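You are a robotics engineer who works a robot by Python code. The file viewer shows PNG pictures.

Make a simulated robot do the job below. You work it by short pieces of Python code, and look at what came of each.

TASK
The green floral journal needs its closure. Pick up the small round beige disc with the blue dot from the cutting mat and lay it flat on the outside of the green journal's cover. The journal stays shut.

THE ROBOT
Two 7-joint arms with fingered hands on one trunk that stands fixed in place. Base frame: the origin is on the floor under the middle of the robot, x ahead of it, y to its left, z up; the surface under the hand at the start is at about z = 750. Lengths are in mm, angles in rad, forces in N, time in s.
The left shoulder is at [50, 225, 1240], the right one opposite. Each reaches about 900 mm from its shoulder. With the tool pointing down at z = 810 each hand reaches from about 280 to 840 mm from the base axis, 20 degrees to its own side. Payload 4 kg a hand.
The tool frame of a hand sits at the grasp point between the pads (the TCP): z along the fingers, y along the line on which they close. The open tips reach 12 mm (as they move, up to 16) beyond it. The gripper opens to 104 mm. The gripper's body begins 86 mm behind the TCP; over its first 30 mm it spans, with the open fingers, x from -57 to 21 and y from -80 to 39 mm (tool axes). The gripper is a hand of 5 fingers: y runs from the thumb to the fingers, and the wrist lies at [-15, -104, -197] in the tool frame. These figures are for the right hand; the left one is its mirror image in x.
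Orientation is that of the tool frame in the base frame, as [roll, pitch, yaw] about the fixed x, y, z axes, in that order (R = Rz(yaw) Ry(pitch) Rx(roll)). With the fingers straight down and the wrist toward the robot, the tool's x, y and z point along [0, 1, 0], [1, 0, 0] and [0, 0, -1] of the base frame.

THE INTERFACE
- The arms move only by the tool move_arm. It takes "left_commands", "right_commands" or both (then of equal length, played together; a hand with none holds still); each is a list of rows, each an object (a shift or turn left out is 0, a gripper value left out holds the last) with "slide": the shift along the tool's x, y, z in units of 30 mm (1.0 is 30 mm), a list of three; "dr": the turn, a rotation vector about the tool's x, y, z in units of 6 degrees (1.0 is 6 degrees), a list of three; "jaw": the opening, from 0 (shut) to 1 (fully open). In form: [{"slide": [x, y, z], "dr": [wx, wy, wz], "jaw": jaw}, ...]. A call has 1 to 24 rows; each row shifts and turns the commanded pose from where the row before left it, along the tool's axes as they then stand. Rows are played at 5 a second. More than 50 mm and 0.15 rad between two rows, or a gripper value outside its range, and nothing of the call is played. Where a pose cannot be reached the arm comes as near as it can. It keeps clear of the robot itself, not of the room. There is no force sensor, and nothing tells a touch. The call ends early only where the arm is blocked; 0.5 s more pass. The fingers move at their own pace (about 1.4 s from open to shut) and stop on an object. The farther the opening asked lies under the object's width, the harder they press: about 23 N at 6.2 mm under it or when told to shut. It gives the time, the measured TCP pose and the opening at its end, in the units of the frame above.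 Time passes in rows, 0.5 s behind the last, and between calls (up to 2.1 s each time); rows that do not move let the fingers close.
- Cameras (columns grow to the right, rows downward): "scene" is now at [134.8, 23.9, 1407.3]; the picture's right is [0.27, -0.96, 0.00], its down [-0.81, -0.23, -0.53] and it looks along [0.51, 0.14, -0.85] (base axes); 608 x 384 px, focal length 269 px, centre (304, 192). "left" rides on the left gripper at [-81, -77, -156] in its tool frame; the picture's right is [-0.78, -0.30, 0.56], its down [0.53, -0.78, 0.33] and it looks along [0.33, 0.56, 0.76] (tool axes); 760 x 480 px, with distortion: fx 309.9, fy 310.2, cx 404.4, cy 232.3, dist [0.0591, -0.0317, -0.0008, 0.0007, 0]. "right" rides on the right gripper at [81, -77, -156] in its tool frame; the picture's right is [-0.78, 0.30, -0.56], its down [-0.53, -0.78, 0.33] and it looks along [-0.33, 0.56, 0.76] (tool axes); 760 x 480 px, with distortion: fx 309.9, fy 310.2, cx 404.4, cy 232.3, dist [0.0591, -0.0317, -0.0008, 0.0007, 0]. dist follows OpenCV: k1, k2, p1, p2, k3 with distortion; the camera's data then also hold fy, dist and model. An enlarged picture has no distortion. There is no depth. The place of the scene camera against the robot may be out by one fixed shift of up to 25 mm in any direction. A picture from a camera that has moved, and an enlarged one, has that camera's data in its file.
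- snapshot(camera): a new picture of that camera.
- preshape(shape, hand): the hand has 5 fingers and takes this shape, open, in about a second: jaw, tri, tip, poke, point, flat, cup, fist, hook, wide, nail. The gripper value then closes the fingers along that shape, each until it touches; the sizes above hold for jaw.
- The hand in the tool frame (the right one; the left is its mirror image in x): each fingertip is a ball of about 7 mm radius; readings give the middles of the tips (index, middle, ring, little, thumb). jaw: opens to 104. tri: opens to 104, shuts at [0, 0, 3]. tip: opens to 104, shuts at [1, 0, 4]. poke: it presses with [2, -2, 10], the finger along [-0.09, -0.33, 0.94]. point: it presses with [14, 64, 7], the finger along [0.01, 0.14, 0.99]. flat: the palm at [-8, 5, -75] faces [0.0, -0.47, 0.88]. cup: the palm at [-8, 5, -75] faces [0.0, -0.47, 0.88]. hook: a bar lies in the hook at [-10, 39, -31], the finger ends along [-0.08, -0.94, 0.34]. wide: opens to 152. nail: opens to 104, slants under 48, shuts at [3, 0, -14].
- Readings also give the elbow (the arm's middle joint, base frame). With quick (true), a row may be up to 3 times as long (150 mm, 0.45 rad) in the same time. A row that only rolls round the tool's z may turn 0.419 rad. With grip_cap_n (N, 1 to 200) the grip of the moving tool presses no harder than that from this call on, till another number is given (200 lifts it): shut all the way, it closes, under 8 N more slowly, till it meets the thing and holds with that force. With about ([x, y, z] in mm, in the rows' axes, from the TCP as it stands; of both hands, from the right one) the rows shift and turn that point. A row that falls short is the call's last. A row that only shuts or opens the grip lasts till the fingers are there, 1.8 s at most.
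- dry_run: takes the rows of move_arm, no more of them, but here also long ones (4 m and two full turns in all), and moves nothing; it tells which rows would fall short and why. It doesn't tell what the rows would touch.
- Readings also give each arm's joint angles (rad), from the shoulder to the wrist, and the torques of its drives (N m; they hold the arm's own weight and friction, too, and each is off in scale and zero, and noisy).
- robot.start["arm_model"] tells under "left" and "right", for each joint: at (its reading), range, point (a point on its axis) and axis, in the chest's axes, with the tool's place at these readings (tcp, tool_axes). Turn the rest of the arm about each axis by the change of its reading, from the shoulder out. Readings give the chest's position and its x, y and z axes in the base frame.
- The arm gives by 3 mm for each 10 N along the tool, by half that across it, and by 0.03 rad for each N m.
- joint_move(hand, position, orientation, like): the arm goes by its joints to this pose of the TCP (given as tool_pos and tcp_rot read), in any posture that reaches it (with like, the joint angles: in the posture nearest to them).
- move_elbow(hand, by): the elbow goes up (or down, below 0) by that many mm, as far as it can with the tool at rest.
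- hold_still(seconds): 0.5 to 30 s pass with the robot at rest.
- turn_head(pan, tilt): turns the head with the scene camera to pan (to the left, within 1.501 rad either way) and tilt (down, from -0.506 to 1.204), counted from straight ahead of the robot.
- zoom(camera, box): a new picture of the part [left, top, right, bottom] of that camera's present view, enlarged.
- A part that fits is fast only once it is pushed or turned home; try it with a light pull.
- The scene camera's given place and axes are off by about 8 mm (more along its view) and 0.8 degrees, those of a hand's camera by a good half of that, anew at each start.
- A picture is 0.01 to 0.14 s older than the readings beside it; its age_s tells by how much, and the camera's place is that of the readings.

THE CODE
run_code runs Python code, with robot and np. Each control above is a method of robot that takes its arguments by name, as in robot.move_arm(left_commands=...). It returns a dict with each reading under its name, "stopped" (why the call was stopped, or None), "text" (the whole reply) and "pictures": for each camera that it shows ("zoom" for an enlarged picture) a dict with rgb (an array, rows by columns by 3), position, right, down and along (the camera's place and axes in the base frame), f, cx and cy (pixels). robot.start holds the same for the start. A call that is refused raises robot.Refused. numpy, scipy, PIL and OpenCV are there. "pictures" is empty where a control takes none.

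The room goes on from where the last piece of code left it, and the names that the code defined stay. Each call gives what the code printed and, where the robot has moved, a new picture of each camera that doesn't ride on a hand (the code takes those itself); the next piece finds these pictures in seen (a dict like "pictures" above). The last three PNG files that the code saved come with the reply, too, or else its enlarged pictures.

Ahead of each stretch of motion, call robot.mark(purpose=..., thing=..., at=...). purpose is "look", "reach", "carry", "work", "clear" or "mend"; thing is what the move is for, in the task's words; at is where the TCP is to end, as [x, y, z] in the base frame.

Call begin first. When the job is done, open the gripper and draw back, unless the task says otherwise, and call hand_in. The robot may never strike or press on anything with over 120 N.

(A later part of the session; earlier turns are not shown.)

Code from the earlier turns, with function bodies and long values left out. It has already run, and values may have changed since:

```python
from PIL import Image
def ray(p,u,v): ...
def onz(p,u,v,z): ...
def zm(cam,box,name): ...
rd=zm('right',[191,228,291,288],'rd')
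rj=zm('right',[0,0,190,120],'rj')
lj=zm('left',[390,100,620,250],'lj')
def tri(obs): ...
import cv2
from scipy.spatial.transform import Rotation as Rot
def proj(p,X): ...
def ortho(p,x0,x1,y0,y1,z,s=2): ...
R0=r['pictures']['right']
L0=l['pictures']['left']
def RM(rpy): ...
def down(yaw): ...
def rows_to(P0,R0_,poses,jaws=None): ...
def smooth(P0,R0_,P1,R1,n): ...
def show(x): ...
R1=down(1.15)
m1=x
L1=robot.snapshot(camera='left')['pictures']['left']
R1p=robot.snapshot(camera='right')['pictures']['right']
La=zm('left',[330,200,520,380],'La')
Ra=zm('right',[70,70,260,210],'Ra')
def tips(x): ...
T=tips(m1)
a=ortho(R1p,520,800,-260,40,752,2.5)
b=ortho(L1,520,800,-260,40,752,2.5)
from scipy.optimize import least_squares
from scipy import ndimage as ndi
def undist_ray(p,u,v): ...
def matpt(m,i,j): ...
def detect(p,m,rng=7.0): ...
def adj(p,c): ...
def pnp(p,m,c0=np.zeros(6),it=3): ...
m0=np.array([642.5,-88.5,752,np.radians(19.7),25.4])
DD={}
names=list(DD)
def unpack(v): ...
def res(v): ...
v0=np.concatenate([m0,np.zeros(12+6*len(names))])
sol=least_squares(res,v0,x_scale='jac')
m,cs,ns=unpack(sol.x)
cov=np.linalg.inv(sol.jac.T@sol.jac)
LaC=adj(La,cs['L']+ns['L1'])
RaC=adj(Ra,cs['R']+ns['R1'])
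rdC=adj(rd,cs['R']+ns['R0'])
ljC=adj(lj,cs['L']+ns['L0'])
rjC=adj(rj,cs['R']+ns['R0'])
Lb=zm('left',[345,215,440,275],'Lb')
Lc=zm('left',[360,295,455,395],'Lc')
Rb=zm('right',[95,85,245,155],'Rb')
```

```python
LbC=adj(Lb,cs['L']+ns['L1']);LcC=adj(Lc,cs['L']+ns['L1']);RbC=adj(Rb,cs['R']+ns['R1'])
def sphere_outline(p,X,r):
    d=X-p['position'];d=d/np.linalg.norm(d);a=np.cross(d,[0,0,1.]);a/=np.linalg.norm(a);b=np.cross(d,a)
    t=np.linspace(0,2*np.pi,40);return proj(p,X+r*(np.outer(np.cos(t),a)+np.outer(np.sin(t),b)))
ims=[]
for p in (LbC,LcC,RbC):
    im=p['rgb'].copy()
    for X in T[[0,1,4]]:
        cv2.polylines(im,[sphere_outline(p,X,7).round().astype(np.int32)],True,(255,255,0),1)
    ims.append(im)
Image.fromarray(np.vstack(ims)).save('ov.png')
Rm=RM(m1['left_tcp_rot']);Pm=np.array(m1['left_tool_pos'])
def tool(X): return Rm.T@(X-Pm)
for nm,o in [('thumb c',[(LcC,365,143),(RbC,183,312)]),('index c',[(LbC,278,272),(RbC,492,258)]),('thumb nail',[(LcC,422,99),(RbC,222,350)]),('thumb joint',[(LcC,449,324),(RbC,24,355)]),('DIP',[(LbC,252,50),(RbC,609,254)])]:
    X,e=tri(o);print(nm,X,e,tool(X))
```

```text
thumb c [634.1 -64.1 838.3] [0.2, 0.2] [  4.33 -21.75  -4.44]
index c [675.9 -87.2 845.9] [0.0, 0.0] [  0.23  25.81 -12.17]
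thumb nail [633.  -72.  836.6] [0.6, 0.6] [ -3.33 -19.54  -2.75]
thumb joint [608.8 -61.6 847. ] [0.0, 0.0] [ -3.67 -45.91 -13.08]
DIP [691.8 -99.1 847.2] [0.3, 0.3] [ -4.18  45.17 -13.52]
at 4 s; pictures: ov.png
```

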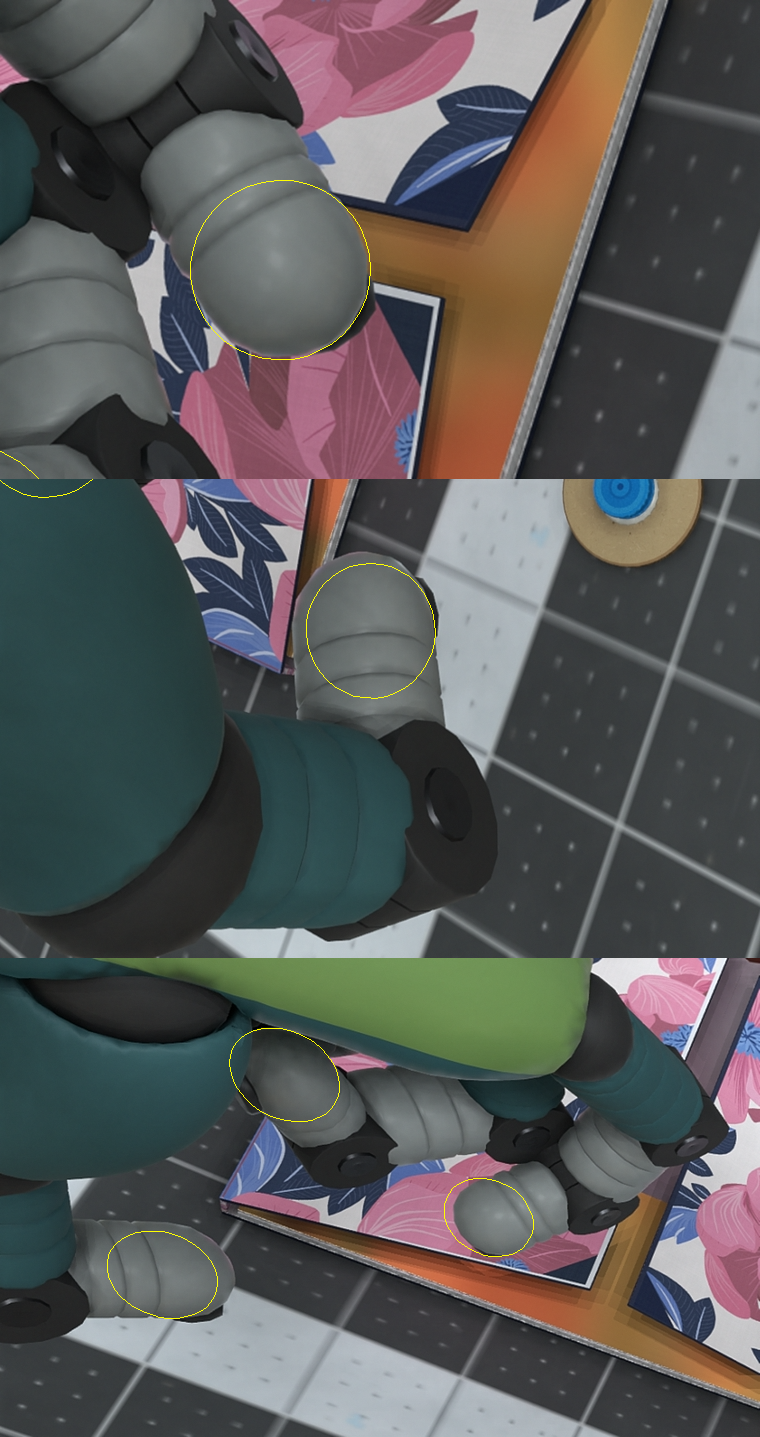

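```python
sx=robot.snapshot(camera='left');show(sx);print(sx['pictures']['left']['position'])
if 'left_tool_pos' in sx:
    T=tips(sx);print(T)
FT=[(Lb,'L1',0,(279,269)),(Lc,'L1',4,(367,146)),(Rb,'R1',0,(499,257)),(Rb,'R1',4,(176,313))]
def res2(v):
    m,cs,ns=unpack(v);o=[res(v)]
    for p,n,k,uv in FT:
        q=adj(p,cs[n[0]]+ns[n]);dist=(T[k]-q['position'])@q['along']
        o.append((proj(q,T[k])-uv)*dist/q['f']/0.6)
    return np.concatenate(o)
sol=least_squares(res2,sol.x,x_scale='jac');m,cs,ns=unpack(sol.x)
cov=np.linalg.inv(sol.jac.T@sol.jac)
print(m,np.degrees(m[3]),np.sqrt(np.diag(cov))[:5],res2(sol.x)[-8:]*0.6);print({k:(c[:3],np.degrees(c[3:])) for k,c in cs.items()});print({k:(c[:3],np.degrees(c[3:])) for k,c in ns.items()})
LaC=adj(La,cs['L']+ns['L1']);RaC=adj(Ra,cs['R']+ns['R1']);rdC=adj(rd,cs['R']+ns['R0'])
ljC=adj(lj,cs['L']+ns['L0']);rjC=adj(rj,cs['R']+ns['R0'])
print('blue top',tri([(LaC,466.5,258.5),(RaC,410,363),(rdC,386,233)]))
print('disc',tri([(LaC,472.5,261),(RaC,409,368.5),(rdC,381,241)]))
print('pink left flap corner',tri([(LaC,313,140),(RaC,542,232)]))
print('pink base edge',onz(LaC,400,0,m[2]),onz(LaC,308,295,m[2]),onz(LaC,355,140,m[2]))
print('near right top', tri([(rjC,395,407),(ljC,599,185)]))
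print('near right bot', tri([(rjC,402,431),(ljC,603,197)]))
print('far right top', tri([(rjC,604,119),(ljC,345,46)]))
print('near mid top', tri([(rjC,41,274),(ljC,457,324)]))
```

```text
stopped None
clock None
left_tool_pos None
left_tcp_rot None
left_opening None
left_fingertips None
left_joint angles None
left_joint torques None
left_elbow None
right_tool_pos None
[ 549.4 -120.5  991.2]
[640.45 -89.86 753.54   0.35  25.36] 19.896864008906398 [0.73 0.51 1.27 0.   0.04] [-0.16 -0.49 -0.1  -0.56 -0.52  0.18 -0.48  0.25]
{'R': (array([ 1.26,  1.69, -0.73]), array([ 0.06,  0.23, -0.  ])), 'L': (array([ 1.64,  1.12, -3.32]), array([-0.31,  0.26,  0.11]))}
{'R0': (array([-0.09,  0.23, -0.19]), array([ 0.03, -0.05, -0.04])), 'R1': (array([ 0.12, -0.19,  0.17]), array([-0.03,  0.06,  0.04])), 'L0': (array([ 0.02, -0.04,  0.1 ]), array([-0.08,  0.03, -0.01])), 'L1': (array([ 0.02,  0.06, -0.18]), array([ 0.06, -0.02,  0.01]))}
blue top (array([655.7, -83.9, 757.4]), [0.5, 0.3, 0.3])
disc (array([655.2, -83.9, 754. ]), [0.5, 0.3, 0.3])
pink left flap corner (array([717.7, -81.2, 773.3]), [0.1, 0.1])
pink base edge [ 739.15 -137.75  753.54] [695.12 -36.78 753.54] [717.99 -87.82 753.54]
near right top (array([697. , 136.6, 764.3]), [0.5, 0.5])
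near right bot (array([696.9, 136.2, 753.7]), [0.0, 0.0])
far right top (array([836.6, 193.4, 764.6]), [0.4, 0.4])
near mid top (array([670.3, 207.9, 761.8]), [0.3, 0.3])
at 4 s; pictures: none, as the robot has not moved
```

```python
DISC=np.array([655.6,-83.9,753.3])
mid=(np.array(m1['left_fingertips'][0])+np.array(m1['left_fingertips'][4]))/2
Pm=np.array(m1['left_tool_pos'])
tgt=DISC-R1@np.array([mid[0]-0.3,mid[1],0]);tgt[2]=751.0
print(tgt)
robot.mark(purpose='reach',thing='small round beige disc with the blue dot',at=[float(tgt[0]),float(tgt[1]),745.])
ss=[0.16,0.42,0.68,0.86,0.96,1.0];sxy=[0.3,0.65,0.9,1,1,1]
poses=[(Pm+(tgt-Pm)*np.array([b,b,a]),R1) for a,b in zip(ss,sxy)]
m2=robot.move_arm(left_commands=rows_to(Pm,R1,poses));show(m2)
L2=robot.snapshot(camera='left')['pictures']['left']
L2a=zm('left',[335,215,465,365],'L2a')
R2a=zm('right',[115,125,235,215],'R2a')
```

```text
[657.4  -82.57 751.  ]
stopped None
clock 5.5
left_tool_pos [657.2, -81.8, 752.1]
left_tcp_rot [-3.141, 0.002, 1.152]
left_opening 35.9
left_fingertips [[-1.2, 24.5, -14.2], [9.0, -2.8, -46.8], [24.8, -6.4, -55.2], [36.0, -8.4, -61.1], [-2.1, -26.7, -14.9]]
left_joint angles [0.915, -0.049, -1.208, 0.777, 0.532, -0.763, 0.529]
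left_joint torques [16.27, -3.42, 4.29, 6.45, -0.13, 0.77, -0.03]
left_elbow [329.9, 188.1, 1033.4]
right_tool_pos [579.6, -290.8, 1003.5]
L2a {'position': array([ 552.4, -124.8,  907.5]), 'right': array([-0.59, -0.59, -0.55]), 'down': array([-0.49,  0.8 , -0.33]), 'along': array([ 0.64,  0.08, -0.76]), 'f': 997.9, 'cx': 394.1, 'cy': 55.5, 'age_s': 0.036} (479, 760, 3)
R2a {'position': array([ 495. , -217.2, 1159.6]), 'right': array([ 0.38, -0.74,  0.56]), 'down': array([-0.72, -0.61, -0.33]), 'along': array([ 0.59, -0.27, -0.76]), 'f': 1678.3, 'cx': 1594.8, 'cy': 569.3, 'age_s': 0.037} (479, 760, 3)
at 6 s; pictures: scene, L2a.png, R2a.png
```

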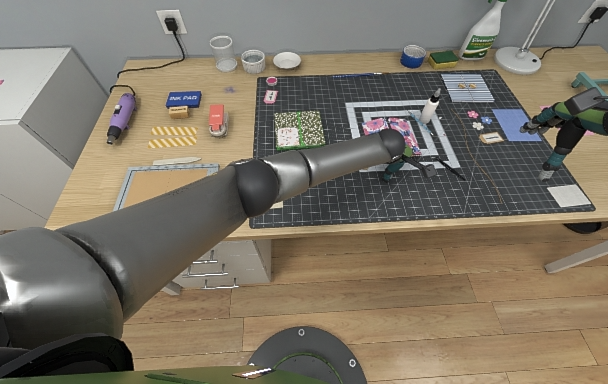

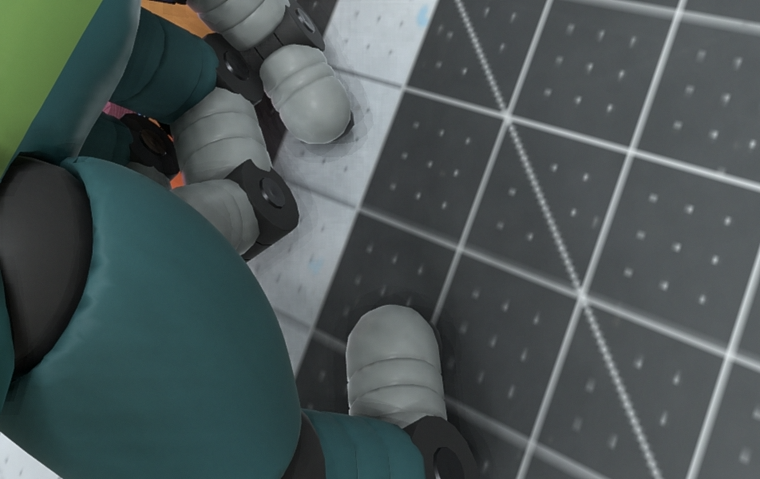

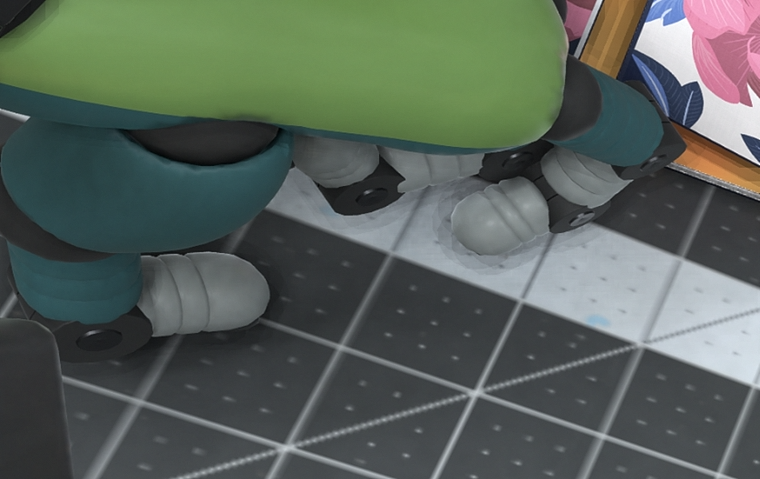

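```python
Image.fromarray(L2['rgb']).save('L2.png')
R2=robot.snapshot(camera='right')['pictures']['right'];Image.fromarray(R2['rgb']).save('R2.png')
S2=zm('scene',[320,100,520,230],'S2')
```

```text
S2 {'position': array([ 134.8,   23.9, 1407.3]), 'right': array([ 0.27, -0.96,  0.  ]), 'down': array([-0.81, -0.23, -0.53]), 'along': array([ 0.51,  0.14, -0.85]), 'f': 794.8, 'cx': -38.6, 'cy': 271.8, 'age_s': 0.038} (384, 608, 3)
at 6 s; pictures: L2.png, R2.png, S2.png
```

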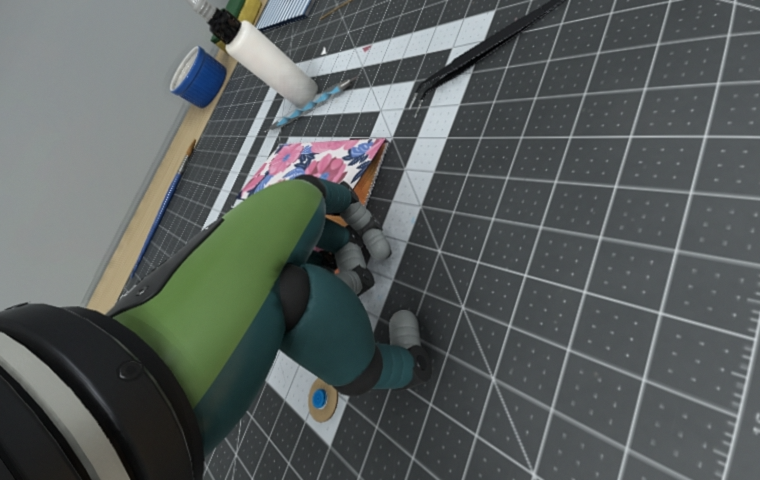

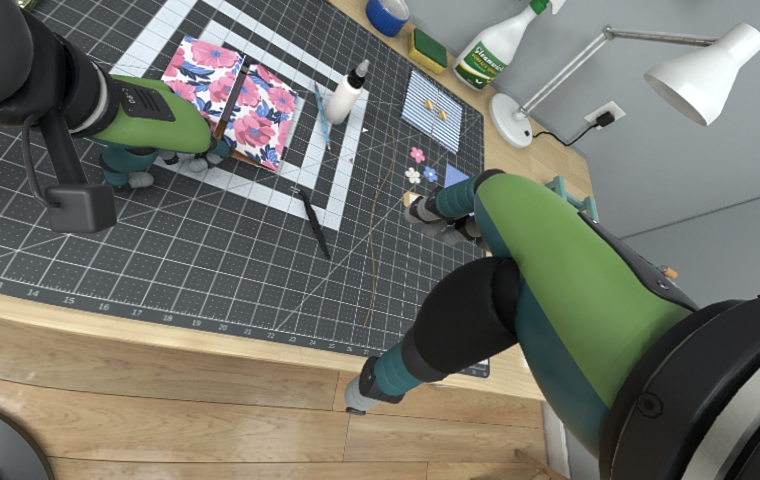

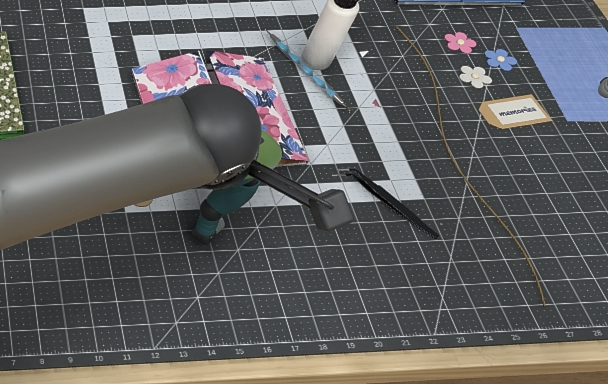

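```python
L2b=zm('left',[272,365,372,435],'L2b')
c2,D2,e2=pnp(L2,m,cs['L']);print(c2[:3],np.degrees(c2[3:]),len(D2),e2)
Lq=adj(L2b,c2)
im=L2b['rgb'];hsv=cv2.cvtColor(im,cv2.COLOR_RGB2HSV)
mask=((hsv[...,1]>50)&(hsv[...,0]>10)&(hsv[...,0]<30)).astype(np.uint8)
cn=max(cv2.findContours(mask,cv2.RETR_EXTERNAL,cv2.CHAIN_APPROX_NONE)[0],key=cv2.contourArea)[:,0]
W=np.array([onz(Lq,u,v,m[2]+0.7) for u,v in cn])
fc=least_squares(lambda q:np.linalg.norm(W[:,:2]-q[:2],axis=1)-q[2],[*W[:,:2].mean(0),12],loss='soft_l1',f_scale=0.2);print(fc.x,np.abs(fc.fun).mean())
print(Lq['position'], 'tips',tips(m2)[[0,4]])
o=ortho(adj(L2,c2),580,740,-120,60,m[2],4);Image.fromarray(o).save('ortho.png')
```

```text
L2b {'position': array([ 552.4, -124.8,  907.5]), 'right': array([-0.59, -0.59, -0.55]), 'down': array([-0.49,  0.8 , -0.33]), 'along': array([ 0.64,  0.08, -0.76]), 'f': 2168.7, 'cx': 947.9, 'cy': -913.8, 'age_s': 0.036} (479, 760, 3)
[ 0.67  0.33 -4.14] [-0.3   0.2   0.01] 51 0.17899366937925304
[652.65   3.46  12.78] 0.6361795483468061
[ 549.19 -125.26  910.18] tips [[679.11 -92.84 766.29]
 [631.97 -72.84 767.02]]
at 6 s; pictures: L2b.png, ortho.png
```

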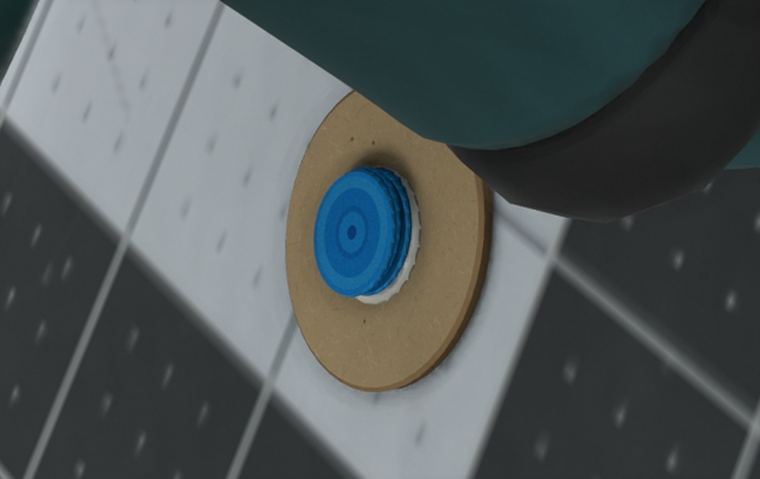

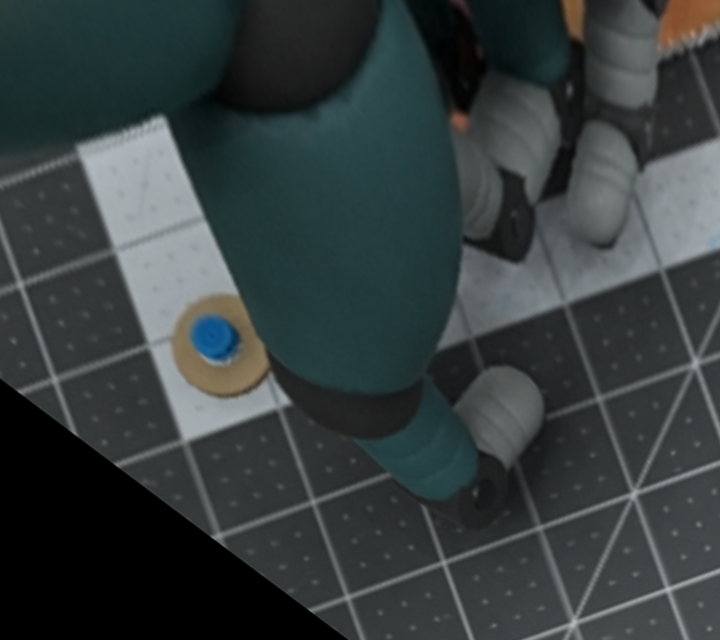

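```python
from scipy.interpolate import CubicSpline,PchipInterpolator
DISC=np.array([652.7,3.4,753.3]);Y2=1.62;R2_=down(Y2)
tgt=DISC-R2_@np.array([mid[0]-0.3,mid[1],0]);tgt[2]=750.5
Pm=np.array(m2['left_tool_pos']);Pm[2]=751.0
sxy=[0.0,0.06,0.22,0.45,0.70,0.89,0.98,1,1,1]
zz=[762,775,783,785,783,777,768,759,753,750.5]
poses=[(np.array([*(Pm+(tgt-Pm)*s)[:2],z]),down(1.15+(Y2-1.15)*s)) for s,z in zip(sxy,zz)]
rows=rows_to(Pm,R1,poses)
print(robot.dry_run(left_commands=rows)['text'],tgt)
robot.mark(purpose='mend',thing='small round beige disc with the blue dot',at=[float(tgt[0]),float(tgt[1]),745.])
m3=robot.move_arm(left_commands=rows);show(m3)
L3=robot.snapshot(camera='left')['pictures']['left'];Image.fromarray(L3['rgb']).save('L3.png')
L3a=zm('left',[335,215,465,365],'L3a')
```

```text
every row is in reach
left fingertips at the last pose, as now bent (base frame): [[679.0, 4.0, 765.0], [650.0, 14.0, 798.0], [646.0, 30.0, 806.0], [644.0, 41.0, 812.0], [628.0, 2.0, 766.0]] [653.7   5.4 750.5]
stopped None
clock 7.8
left_tool_pos [653.3, 5.7, 752.0]
left_tcp_rot [-3.141, -0.001, 1.616]
left_opening 35.9
left_fingertips [[-1.2, 24.5, -14.2], [9.0, -2.8, -46.8], [24.8, -6.4, -55.2], [36.0, -8.4, -61.1], [-2.1, -26.7, -14.9]]
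left_joint angles [0.883, 0.117, -1.251, 1.012, 0.295, -1.023, 1.115]
left_joint torques [15.84, -2.6, 4.7, 5.56, -0.36, 0.29, -0.02]
left_elbow [320.7, 244.4, 1023.1]
right_tool_pos [579.5, -290.8, 1003.5]
L3a {'position': array([580.7, -79.6, 908.3]), 'right': array([-0.26, -0.79, -0.56]), 'down': array([-0.8 ,  0.5 , -0.34]), 'along': array([ 0.54,  0.36, -0.76]), 'f': 997.9, 'cx': 394.1, 'cy': 55.5, 'age_s': 0.035} (479, 760, 3)
at 8 s; pictures: scene, L3.png, L3a.png
```

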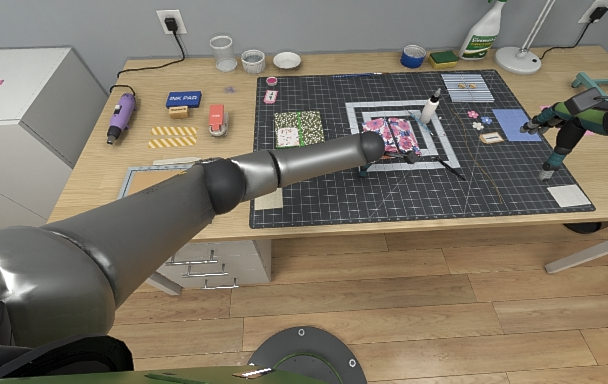

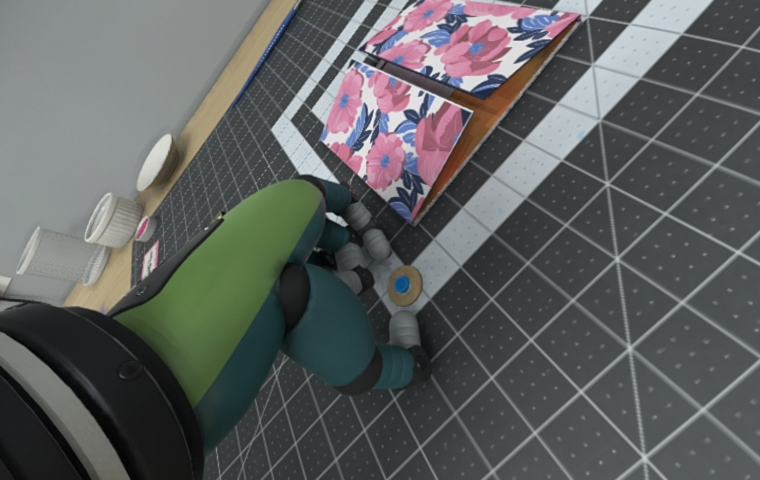

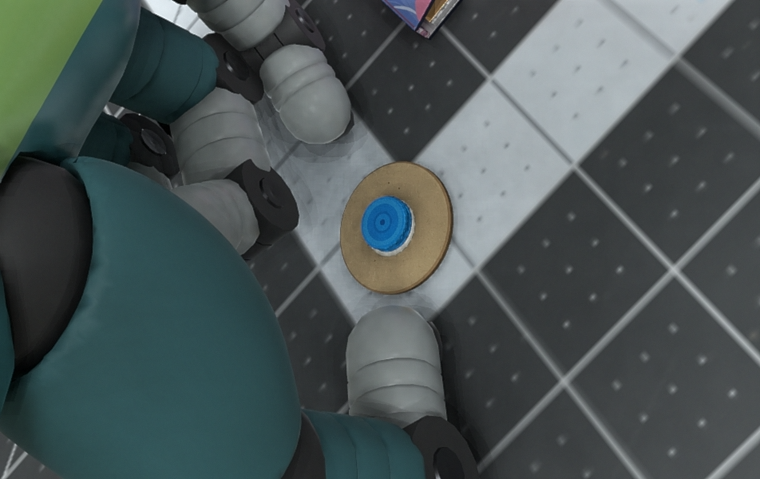

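```python
def discfit(p,z):
    hsv=cv2.cvtColor(p['rgb'],cv2.COLOR_RGB2HSV)
    mask=((hsv[...,1]>50)&(hsv[...,0]>10)&(hsv[...,0]<30)).astype(np.uint8)
    cn=max(cv2.findContours(mask,cv2.RETR_EXTERNAL,cv2.CHAIN_APPROX_NONE)[0],key=cv2.contourArea)[:,0]
    W=np.array([onz(p,u,v,z) for u,v in cn])
    fc=least_squares(lambda q:np.linalg.norm(W[:,:2]-q[:2],axis=1)-q[2],[*W[:,:2].mean(0),12],loss='soft_l1',f_scale=0.2);return fc.x,np.abs(fc.fun).mean()
c3,D3,e3=pnp(L3,m,cs['L']);print(c3[:3],np.degrees(c3[3:]),len(D3),e3)
print('mat frame',discfit(adj(L3a,c3),m[2]+0.7),adj(L3a,c3)['position'])
print('hand-eye',discfit(adj(L3a,cs['L']),m[2]+0.7),adj(L3a,cs['L'])['position'])
T3=tips(m3);print(T3[[0,4]],(T3[0]+T3[4])/2, proj(adj(L3a,cs['L']),T3[[0,4]]))
R3a=zm('right',[50,70,170,170],'R3a')
```

```text
[ 0.91  1.58 -3.85] [-0.37  0.23  0.13] 33 0.2027943013848113
mat frame (array([652.73,   3.36,  12.67]), np.float64(0.07204779500991368)) [577.12 -80.91 910.19]
hand-eye (array([652.99,   2.18,  12.61]), np.float64(0.07172178236277386)) [577.58 -81.53 909.53]
[[677.84   5.59 766.18]
 [626.73   2.38 766.91]] [652.28   3.99 766.55] [[313.22 107.56]
 [392.54 353.09]]
R3a {'position': array([ 495. , -217.2, 1159.6]), 'right': array([ 0.38, -0.74,  0.56]), 'down': array([-0.72, -0.61, -0.33]), 'along': array([ 0.59, -0.27, -0.76]), 'f': 1500.9, 'cx': 1779.1, 'cy': 771.5, 'age_s': 0.036} (479, 760, 3)
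at 8 s; pictures: R3a.png
```

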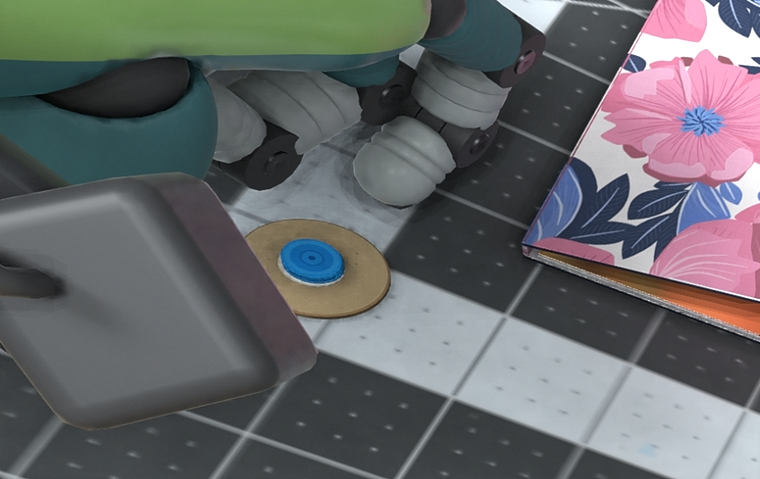

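```python
def shift_rows(R,ds,jaws=None):
    rows=[]
    for i,dv in enumerate(ds):
        row={'slide':(R.T@np.array(dv,float)/30).tolist()}
        if jaws is not None and jaws[i] is not None: row['jaw']=float(jaws[i])
        rows.append(row)
    return rows
robot.mark(purpose='reach',thing='small round beige disc with the blue dot',at=[653.7,5.1,745.])
m4=robot.move_arm(left_commands=shift_rows(R2_,[[0.4,-0.6,-3.5],[0,0,-2.5],[0,0,-1.5]]));show(m4)
L4=robot.snapshot(camera='left')['pictures']['left']
L4a=zm('left',[335,215,465,365],'L4a')
R4a=zm('right',[50,70,170,170],'R4a')
c4,D4,e4=pnp(L4,m,cs['L']);print(c4[:3],np.degrees(c4[3:]),len(D4),e4,adj(L4,c4)['position'],adj(L4,cs['L'])['position'])
print(discfit(adj(L4a,c4),m[2]+0.7),tips(m4)[[0,4]])
```

```text
stopped None
clock 8.9
left_tool_pos [653.5, 5.1, 746.7]
left_tcp_rot [3.14, 0.0, 1.616]
left_opening 35.5
left_fingertips [[-1.2, 24.5, -14.2], [9.0, -2.8, -46.8], [24.8, -6.4, -55.2], [36.0, -8.4, -61.1], [-1.3, -25.6, -14.7]]
left_joint angles [0.88, 0.105, -1.251, 0.984, 0.29, -1.005, 1.115]
left_joint torques [14.3, -2.12, 3.91, 4.8, -0.09, 0.21, -0.09]
left_elbow [322.3, 243.2, 1021.6]
right_tool_pos [579.3, -290.8, 1003.6]
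L4a {'position': array([580.1, -80.8, 902.1]), 'right': array([-0.26, -0.79, -0.56]), 'down': array([-0.8 ,  0.5 , -0.34]), 'along': array([ 0.54,  0.36, -0.76]), 'f': 997.9, 'cx': 394.1, 'cy': 55.5, 'age_s': 0.052} (479, 760, 3)
R4a {'position': array([ 494.7, -217.2, 1159.7]), 'right': array([ 0.38, -0.74,  0.56]), 'down': array([-0.72, -0.61, -0.33]), 'along': array([ 0.59, -0.27, -0.76]), 'f': 1500.9, 'cx': 1779.1, 'cy': 771.5, 'age_s': 0.053} (479, 760, 3)
[ 0.22  0.21 -3.47] [-0.43  0.23  0.1 ] 34 0.21760150612031137 [577.99 -82.12 904.54] [576.98 -82.73 903.33]
(array([652.73,   3.36,  12.67]), np.float64(0.07104839763949623)) [[678.01   5.01 760.94]
 [627.96   2.64 761.36]]
at 9 s; pictures: scene, L4a.png, R4a.png
```

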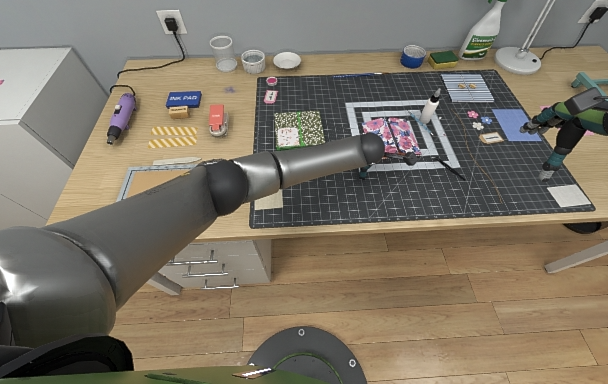

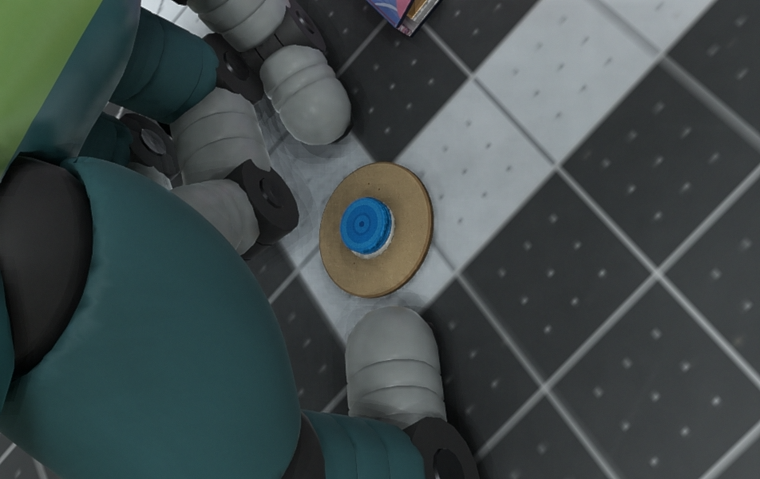

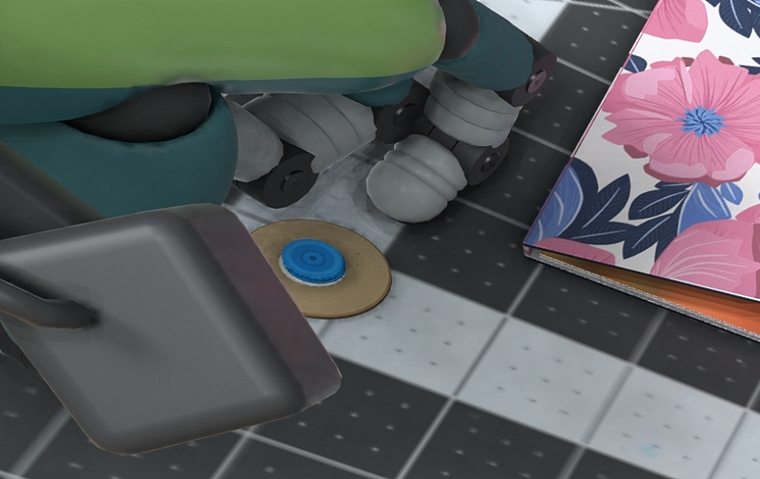

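```python
m5=robot.move_arm(left_commands=[{'jaw':0.0}],grip_cap_n=5);show(m5)
L5a=zm('left',[335,215,465,365],'L5a')
R5a=zm('right',[50,70,170,170],'R5a')
```

```text
stopped None
clock 9.6
left_tool_pos [654.0, 5.2, 746.6]
left_tcp_rot [3.137, 0.002, 1.619]
left_opening 25.7
left_fingertips [[-3.1, 17.7, -14.6], [9.5, -4.5, -46.9], [24.8, -6.4, -55.2], [36.0, -8.4, -61.1], [-2.1, -21.0, -15.6]]
left_joint angles [0.88, 0.105, -1.251, 0.983, 0.288, -1.004, 1.115]
left_joint torques [13.74, -2.35, 3.87, 4.93, -0.05, -0.06, -0.17]
left_elbow [322.3, 243.2, 1021.6]
right_tool_pos [579.3, -290.8, 1003.6]
L5a {'position': array([580.4, -80.7, 902. ]), 'right': array([-0.26, -0.79, -0.56]), 'down': array([-0.8 ,  0.5 , -0.34]), 'along': array([ 0.54,  0.36, -0.76]), 'f': 997.9, 'cx': 394.1, 'cy': 55.5, 'age_s': 0.051} (479, 760, 3)
R5a {'position': array([ 494.8, -217.3, 1159.7]), 'right': array([ 0.38, -0.74,  0.56]), 'down': array([-0.72, -0.61, -0.33]), 'along': array([ 0.59, -0.27, -0.76]), 'f': 1500.9, 'cx': 1779.1, 'cy': 771.5, 'age_s': 0.052} (479, 760, 3)
at 10 s; pictures: scene, L5a.png, R5a.png
```

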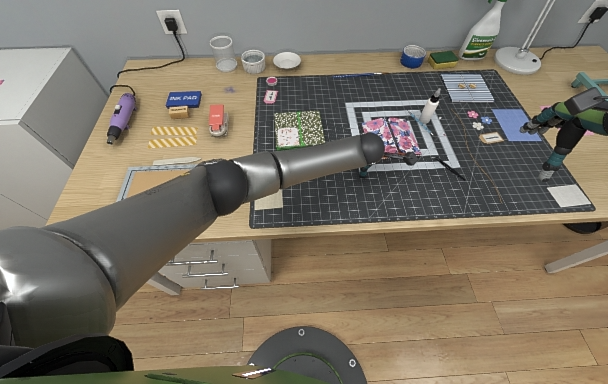

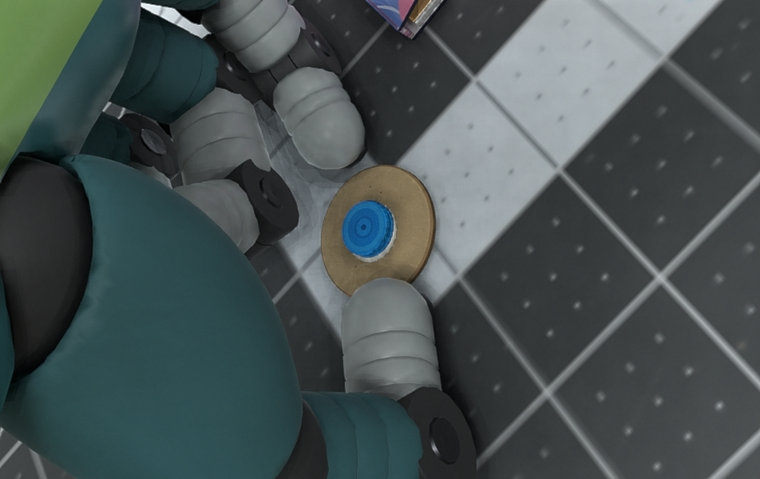

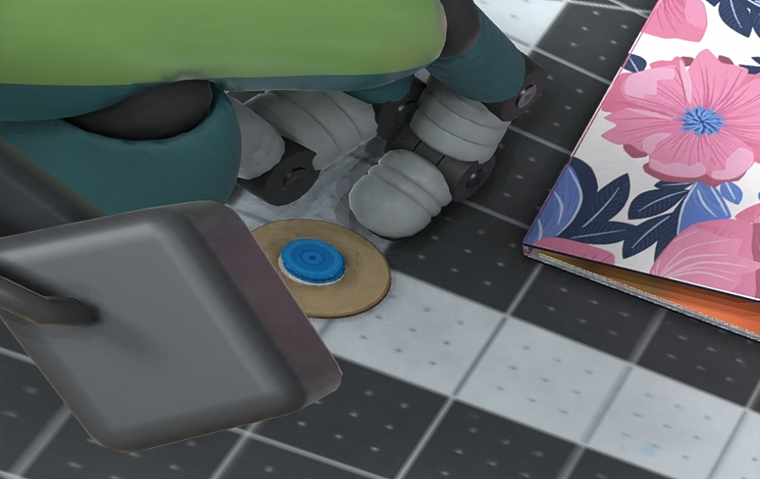

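```python
L5b=zm('left',[365,245,445,325],'L5b')
R5b=zm('right',[85,95,145,145],'R5b')
print(robot.dry_run(left_commands=[{'slide':[0,0,-0.3]}])['text'])
```

```text
L5b {'position': array([580.4, -80.7, 902. ]), 'right': array([-0.26, -0.79, -0.56]), 'down': array([-0.8 ,  0.5 , -0.34]), 'along': array([ 0.54,  0.36, -0.76]), 'f': 1867.1, 'cx': 376.5, 'cy': -76.4, 'age_s': 0.051} (479, 760, 3)
R5b {'position': array([ 494.8, -217.3, 1159.7]), 'right': array([ 0.38, -0.74,  0.56]), 'down': array([-0.72, -0.61, -0.33]), 'along': array([ 0.59, -0.27, -0.76]), 'f': 3038.8, 'cx': 3148.9, 'cy': 1309.7, 'age_s': 0.052} (479, 760, 3)
every row is in reach
left fingertips at the last pose, as now bent (base frame): [[672.0, 2.0, 767.0], [650.0, 13.0, 800.0], [646.0, 29.0, 808.0], [644.0, 40.0, 814.0], [633.0, 1.0, 768.0]]
at 10 s; pictures: scene, L5b.png, R5b.png
```

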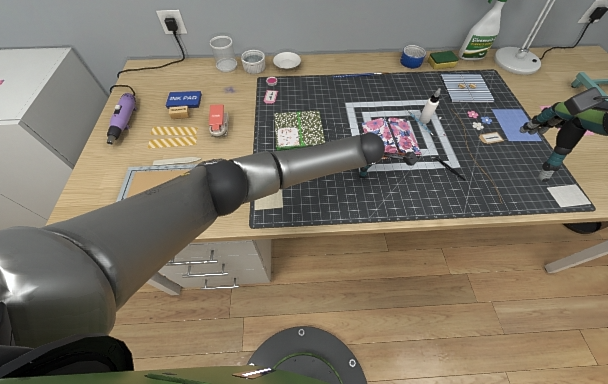

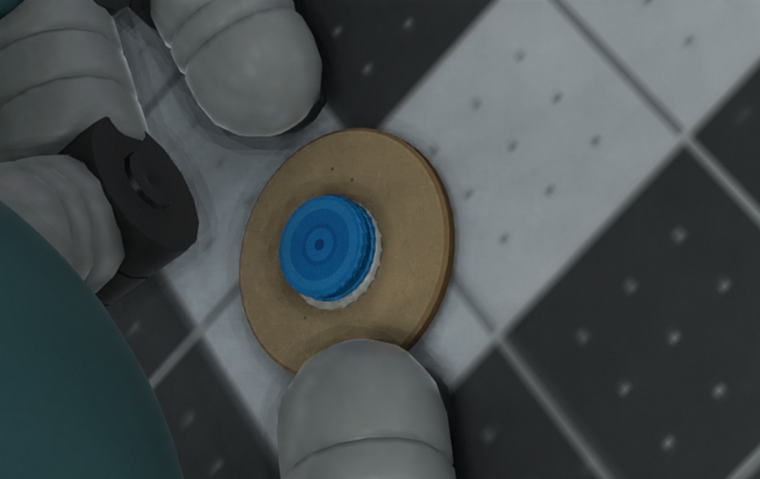

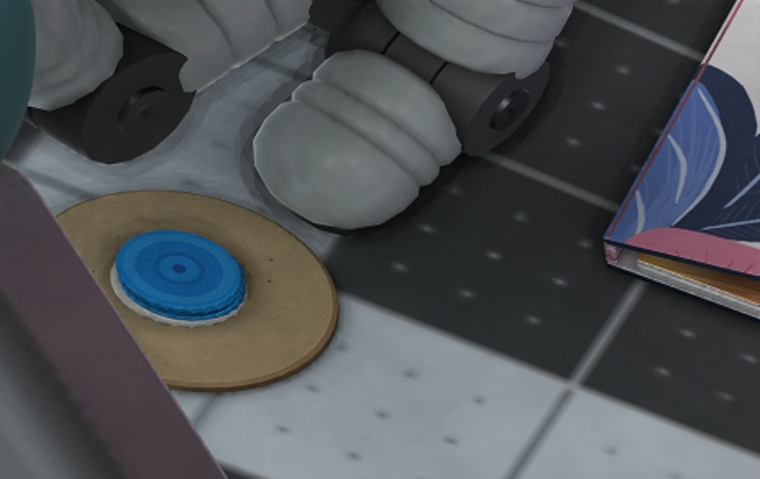

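```python
m6=robot.hold_still(seconds=0.8);show(m6)
L6b=zm('left',[365,245,445,325],'L6b')
R6b=zm('right',[85,95,145,145],'R6b')
```

```text
stopped None
clock 10.4
left_tool_pos [653.4, 5.3, 746.8]
left_tcp_rot [3.136, 0.001, 1.616]
left_opening 18.7
left_fingertips [[-2.7, 16.1, -13.5], [8.3, -3.6, -50.2], [24.9, -7.6, -58.1], [36.1, -8.2, -64.0], [-1.4, -18.1, -15.1]]
left_joint angles [0.88, 0.105, -1.251, 0.986, 0.288, -1.005, 1.115]
left_joint torques [14.27, -2.16, 4.0, 4.81, -0.05, 0.26, -0.07]
left_elbow [322.3, 243.2, 1021.6]
right_tool_pos [579.3, -290.7, 1003.7]
L6b {'position': array([579.9, -80.6, 902.2]), 'right': array([-0.26, -0.79, -0.56]), 'down': array([-0.8 ,  0.5 , -0.34]), 'along': array([ 0.54,  0.36, -0.76]), 'f': 1867.1, 'cx': 376.5, 'cy': -76.4, 'age_s': 0.051} (479, 760, 3)
R6b {'position': array([ 494.7, -217.2, 1159.8]), 'right': array([ 0.38, -0.74,  0.56]), 'down': array([-0.72, -0.61, -0.33]), 'along': array([ 0.59, -0.27, -0.76]), 'f': 3038.8, 'cx': 3148.9, 'cy': 1309.7, 'age_s': 0.052} (479, 760, 3)
at 10 s; pictures: scene, L6b.png, R6b.png
```

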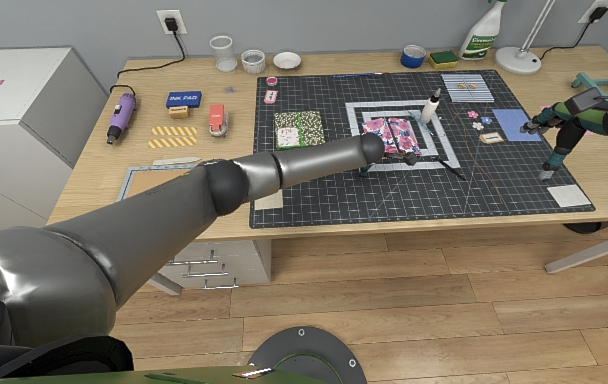

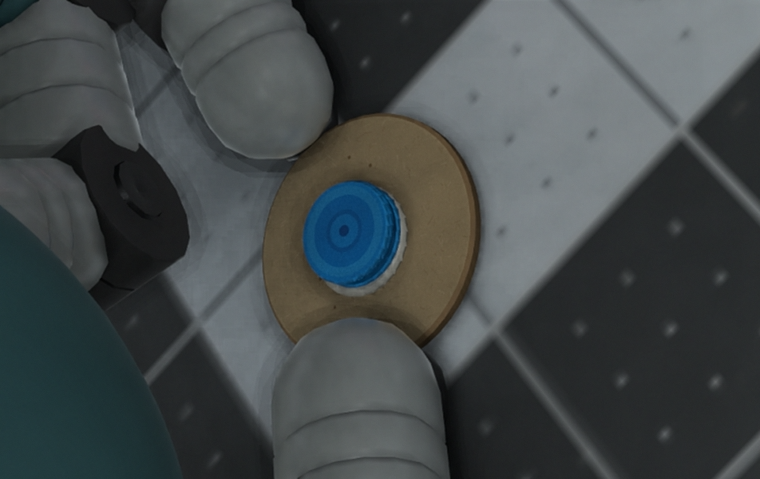

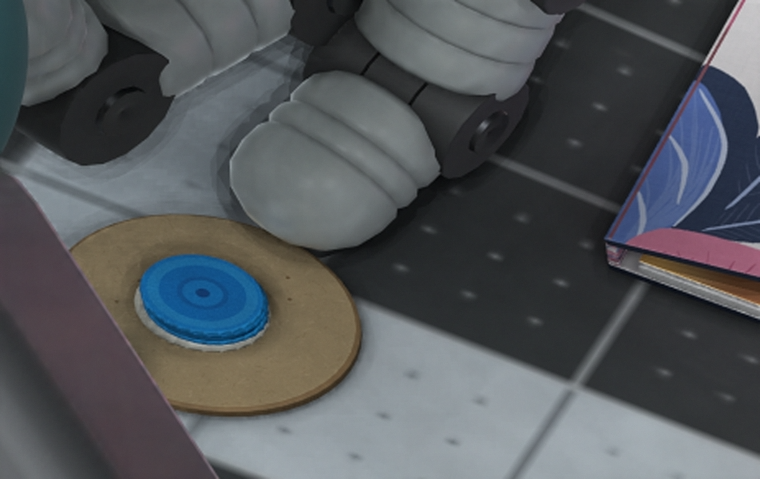

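```python
L6=robot.snapshot(camera='left')['pictures']['left']
c6,D6,e6=pnp(L6,m,c4);print(c6[:3],np.degrees(c6[3:]),len(D6),e6)
Lq=adj(L6b,c6);Rq=adj(R6b,cs['R']+ns['R1'])
print(discfit(Lq,m[2]+0.7),discfit(Rq,m[2]+0.7))
print('blue now',tri([(Lq,344,230),(Rq,202,293)]),onz(Lq,344,230,757.4),onz(Rq,202,293,757.4))
print('blue before',tri([(adj(L5b,c4),319,244),(adj(R5b,cs['R']+ns['R1']),179,268)]),onz(adj(L5b,c4),319,244,757.4),onz(adj(R5b,cs['R']+ns['R1']),179,268,757.4))
print(tips(m6)[[0,4]])
print('nail L',onz(Lq,290,160,754),onz(Lq,333,122,754),onz(Lq,432,360,754),onz(Lq,445,395,754))
im=np.clip(L6b['rgb'].astype(float)*1.9,0,255).astype(np.uint8);Image.fromarray(im).resize((1330,838),Image.LANCZOS).save('b.png')
print(robot.dry_run(left_commands=[{'slide':[0,0,-0.3]}])['text'])
```

```text
[ 0.33  0.23 -3.42] [-0.43  0.22  0.09] 34 0.21156334425816326
(array([652.15,   0.14,  12.72]), np.float64(0.7140440697839459)) (array([652.73,  -0.55,  12.59]), np.float64(0.80114716454815))
blue now (array([653.9,   2.1, 754.4]), [0.3, 0.3]) [652.44   0.68 757.4 ] [652.75   0.11 757.4 ]
blue before (array([655.6,   6.3, 752.4]), [0.3, 0.3]) [653.     3.73 757.4 ] [653.6    3.26 757.4 ]
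[[669.53   3.34 760.39]
 [635.3    3.09 761.8 ]]
nail L [664.21   6.5  754.  ] [665.53   0.39 754.  ] [637.82  -2.74 754.  ] [634.19  -3.   754.  ]
every row is in reach
left fingertips at the last pose, as now bent (base frame): [[670.0, 2.0, 767.0], [650.0, 13.0, 803.0], [646.0, 29.0, 811.0], [644.0, 40.0, 817.0], [635.0, 2.0, 768.0]]
at 10 s; pictures: scene, b.png
```

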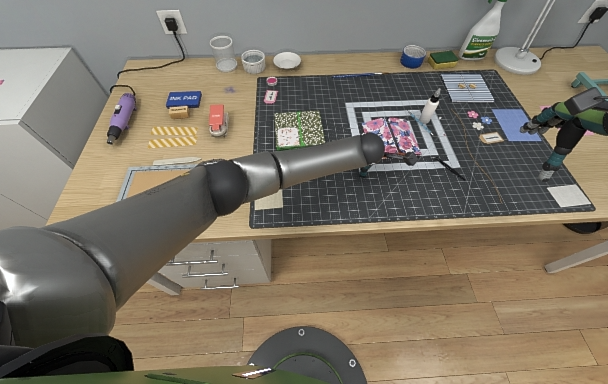

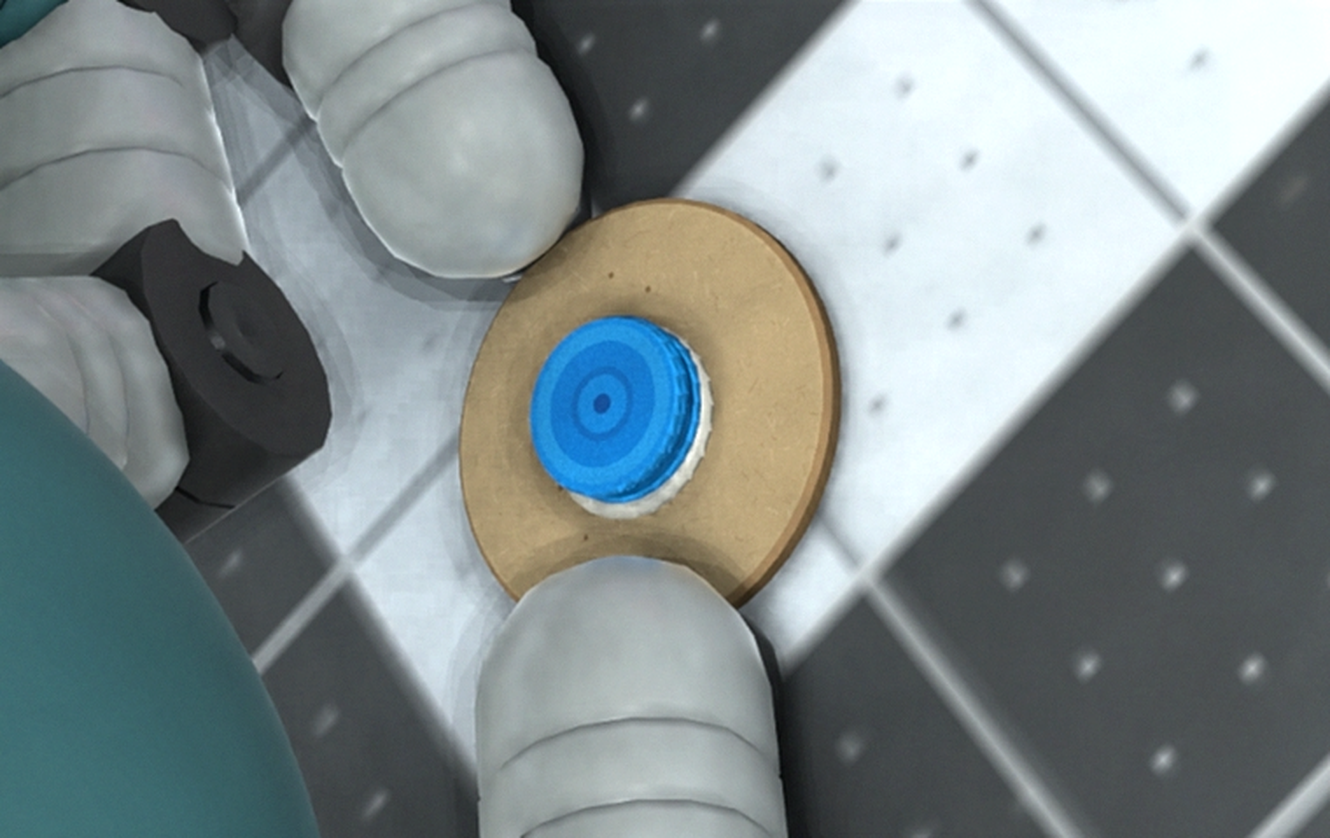

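```python
robot.mark(purpose='carry',thing='small round beige disc with the blue dot',at=[750,200,757])
m7=robot.move_arm(left_commands=shift_rows(R2_,[[0,0,5],[0,0,8],[0,0,8],[0,0,8]]));show(m7)
L7=robot.snapshot(camera='left')['pictures']['left'];Image.fromarray(L7['rgb']).save('L7.png')
L7b=zm('left',[365,245,445,325],'L7b')
R7b=zm('right',[60,70,160,150],'R7b')
```

```text
stopped None
clock 11.5
left_tool_pos [655.1, 4.9, 772.8]
left_tcp_rot [3.137, 0.001, 1.616]
left_opening 18.8
left_fingertips [[-3.5, 15.6, -13.5], [8.8, -3.7, -53.8], [24.7, -6.3, -61.8], [38.1, -7.8, -66.7], [-2.8, -19.0, -15.5]]
left_joint angles [0.895, 0.136, -1.23, 1.075, 0.307, -1.077, 1.101]
left_joint torques [16.03, -2.16, 5.1, 6.24, -0.25, 0.25, -0.06]
left_elbow [326.8, 253.0, 1024.9]
right_tool_pos [579.5, -290.8, 1003.5]
L7b {'position': array([580.4, -79.4, 929.4]), 'right': array([-0.26, -0.79, -0.56]), 'down': array([-0.8 ,  0.5 , -0.34]), 'along': array([ 0.54,  0.36, -0.76]), 'f': 1867.1, 'cx': 376.5, 'cy': -76.4, 'age_s': 0.034} (479, 760, 3)
R7b {'position': array([ 495. , -217.3, 1159.6]), 'right': array([ 0.38, -0.74,  0.56]), 'down': array([-0.72, -0.61, -0.33]), 'along': array([ 0.59, -0.27, -0.76]), 'f': 1876.6, 'cx': 2125.7, 'cy': 962.1, 'age_s': 0.035} (479, 760, 3)
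at 12 s; pictures: scene, L7.png, L7b.png, R7b.png
```

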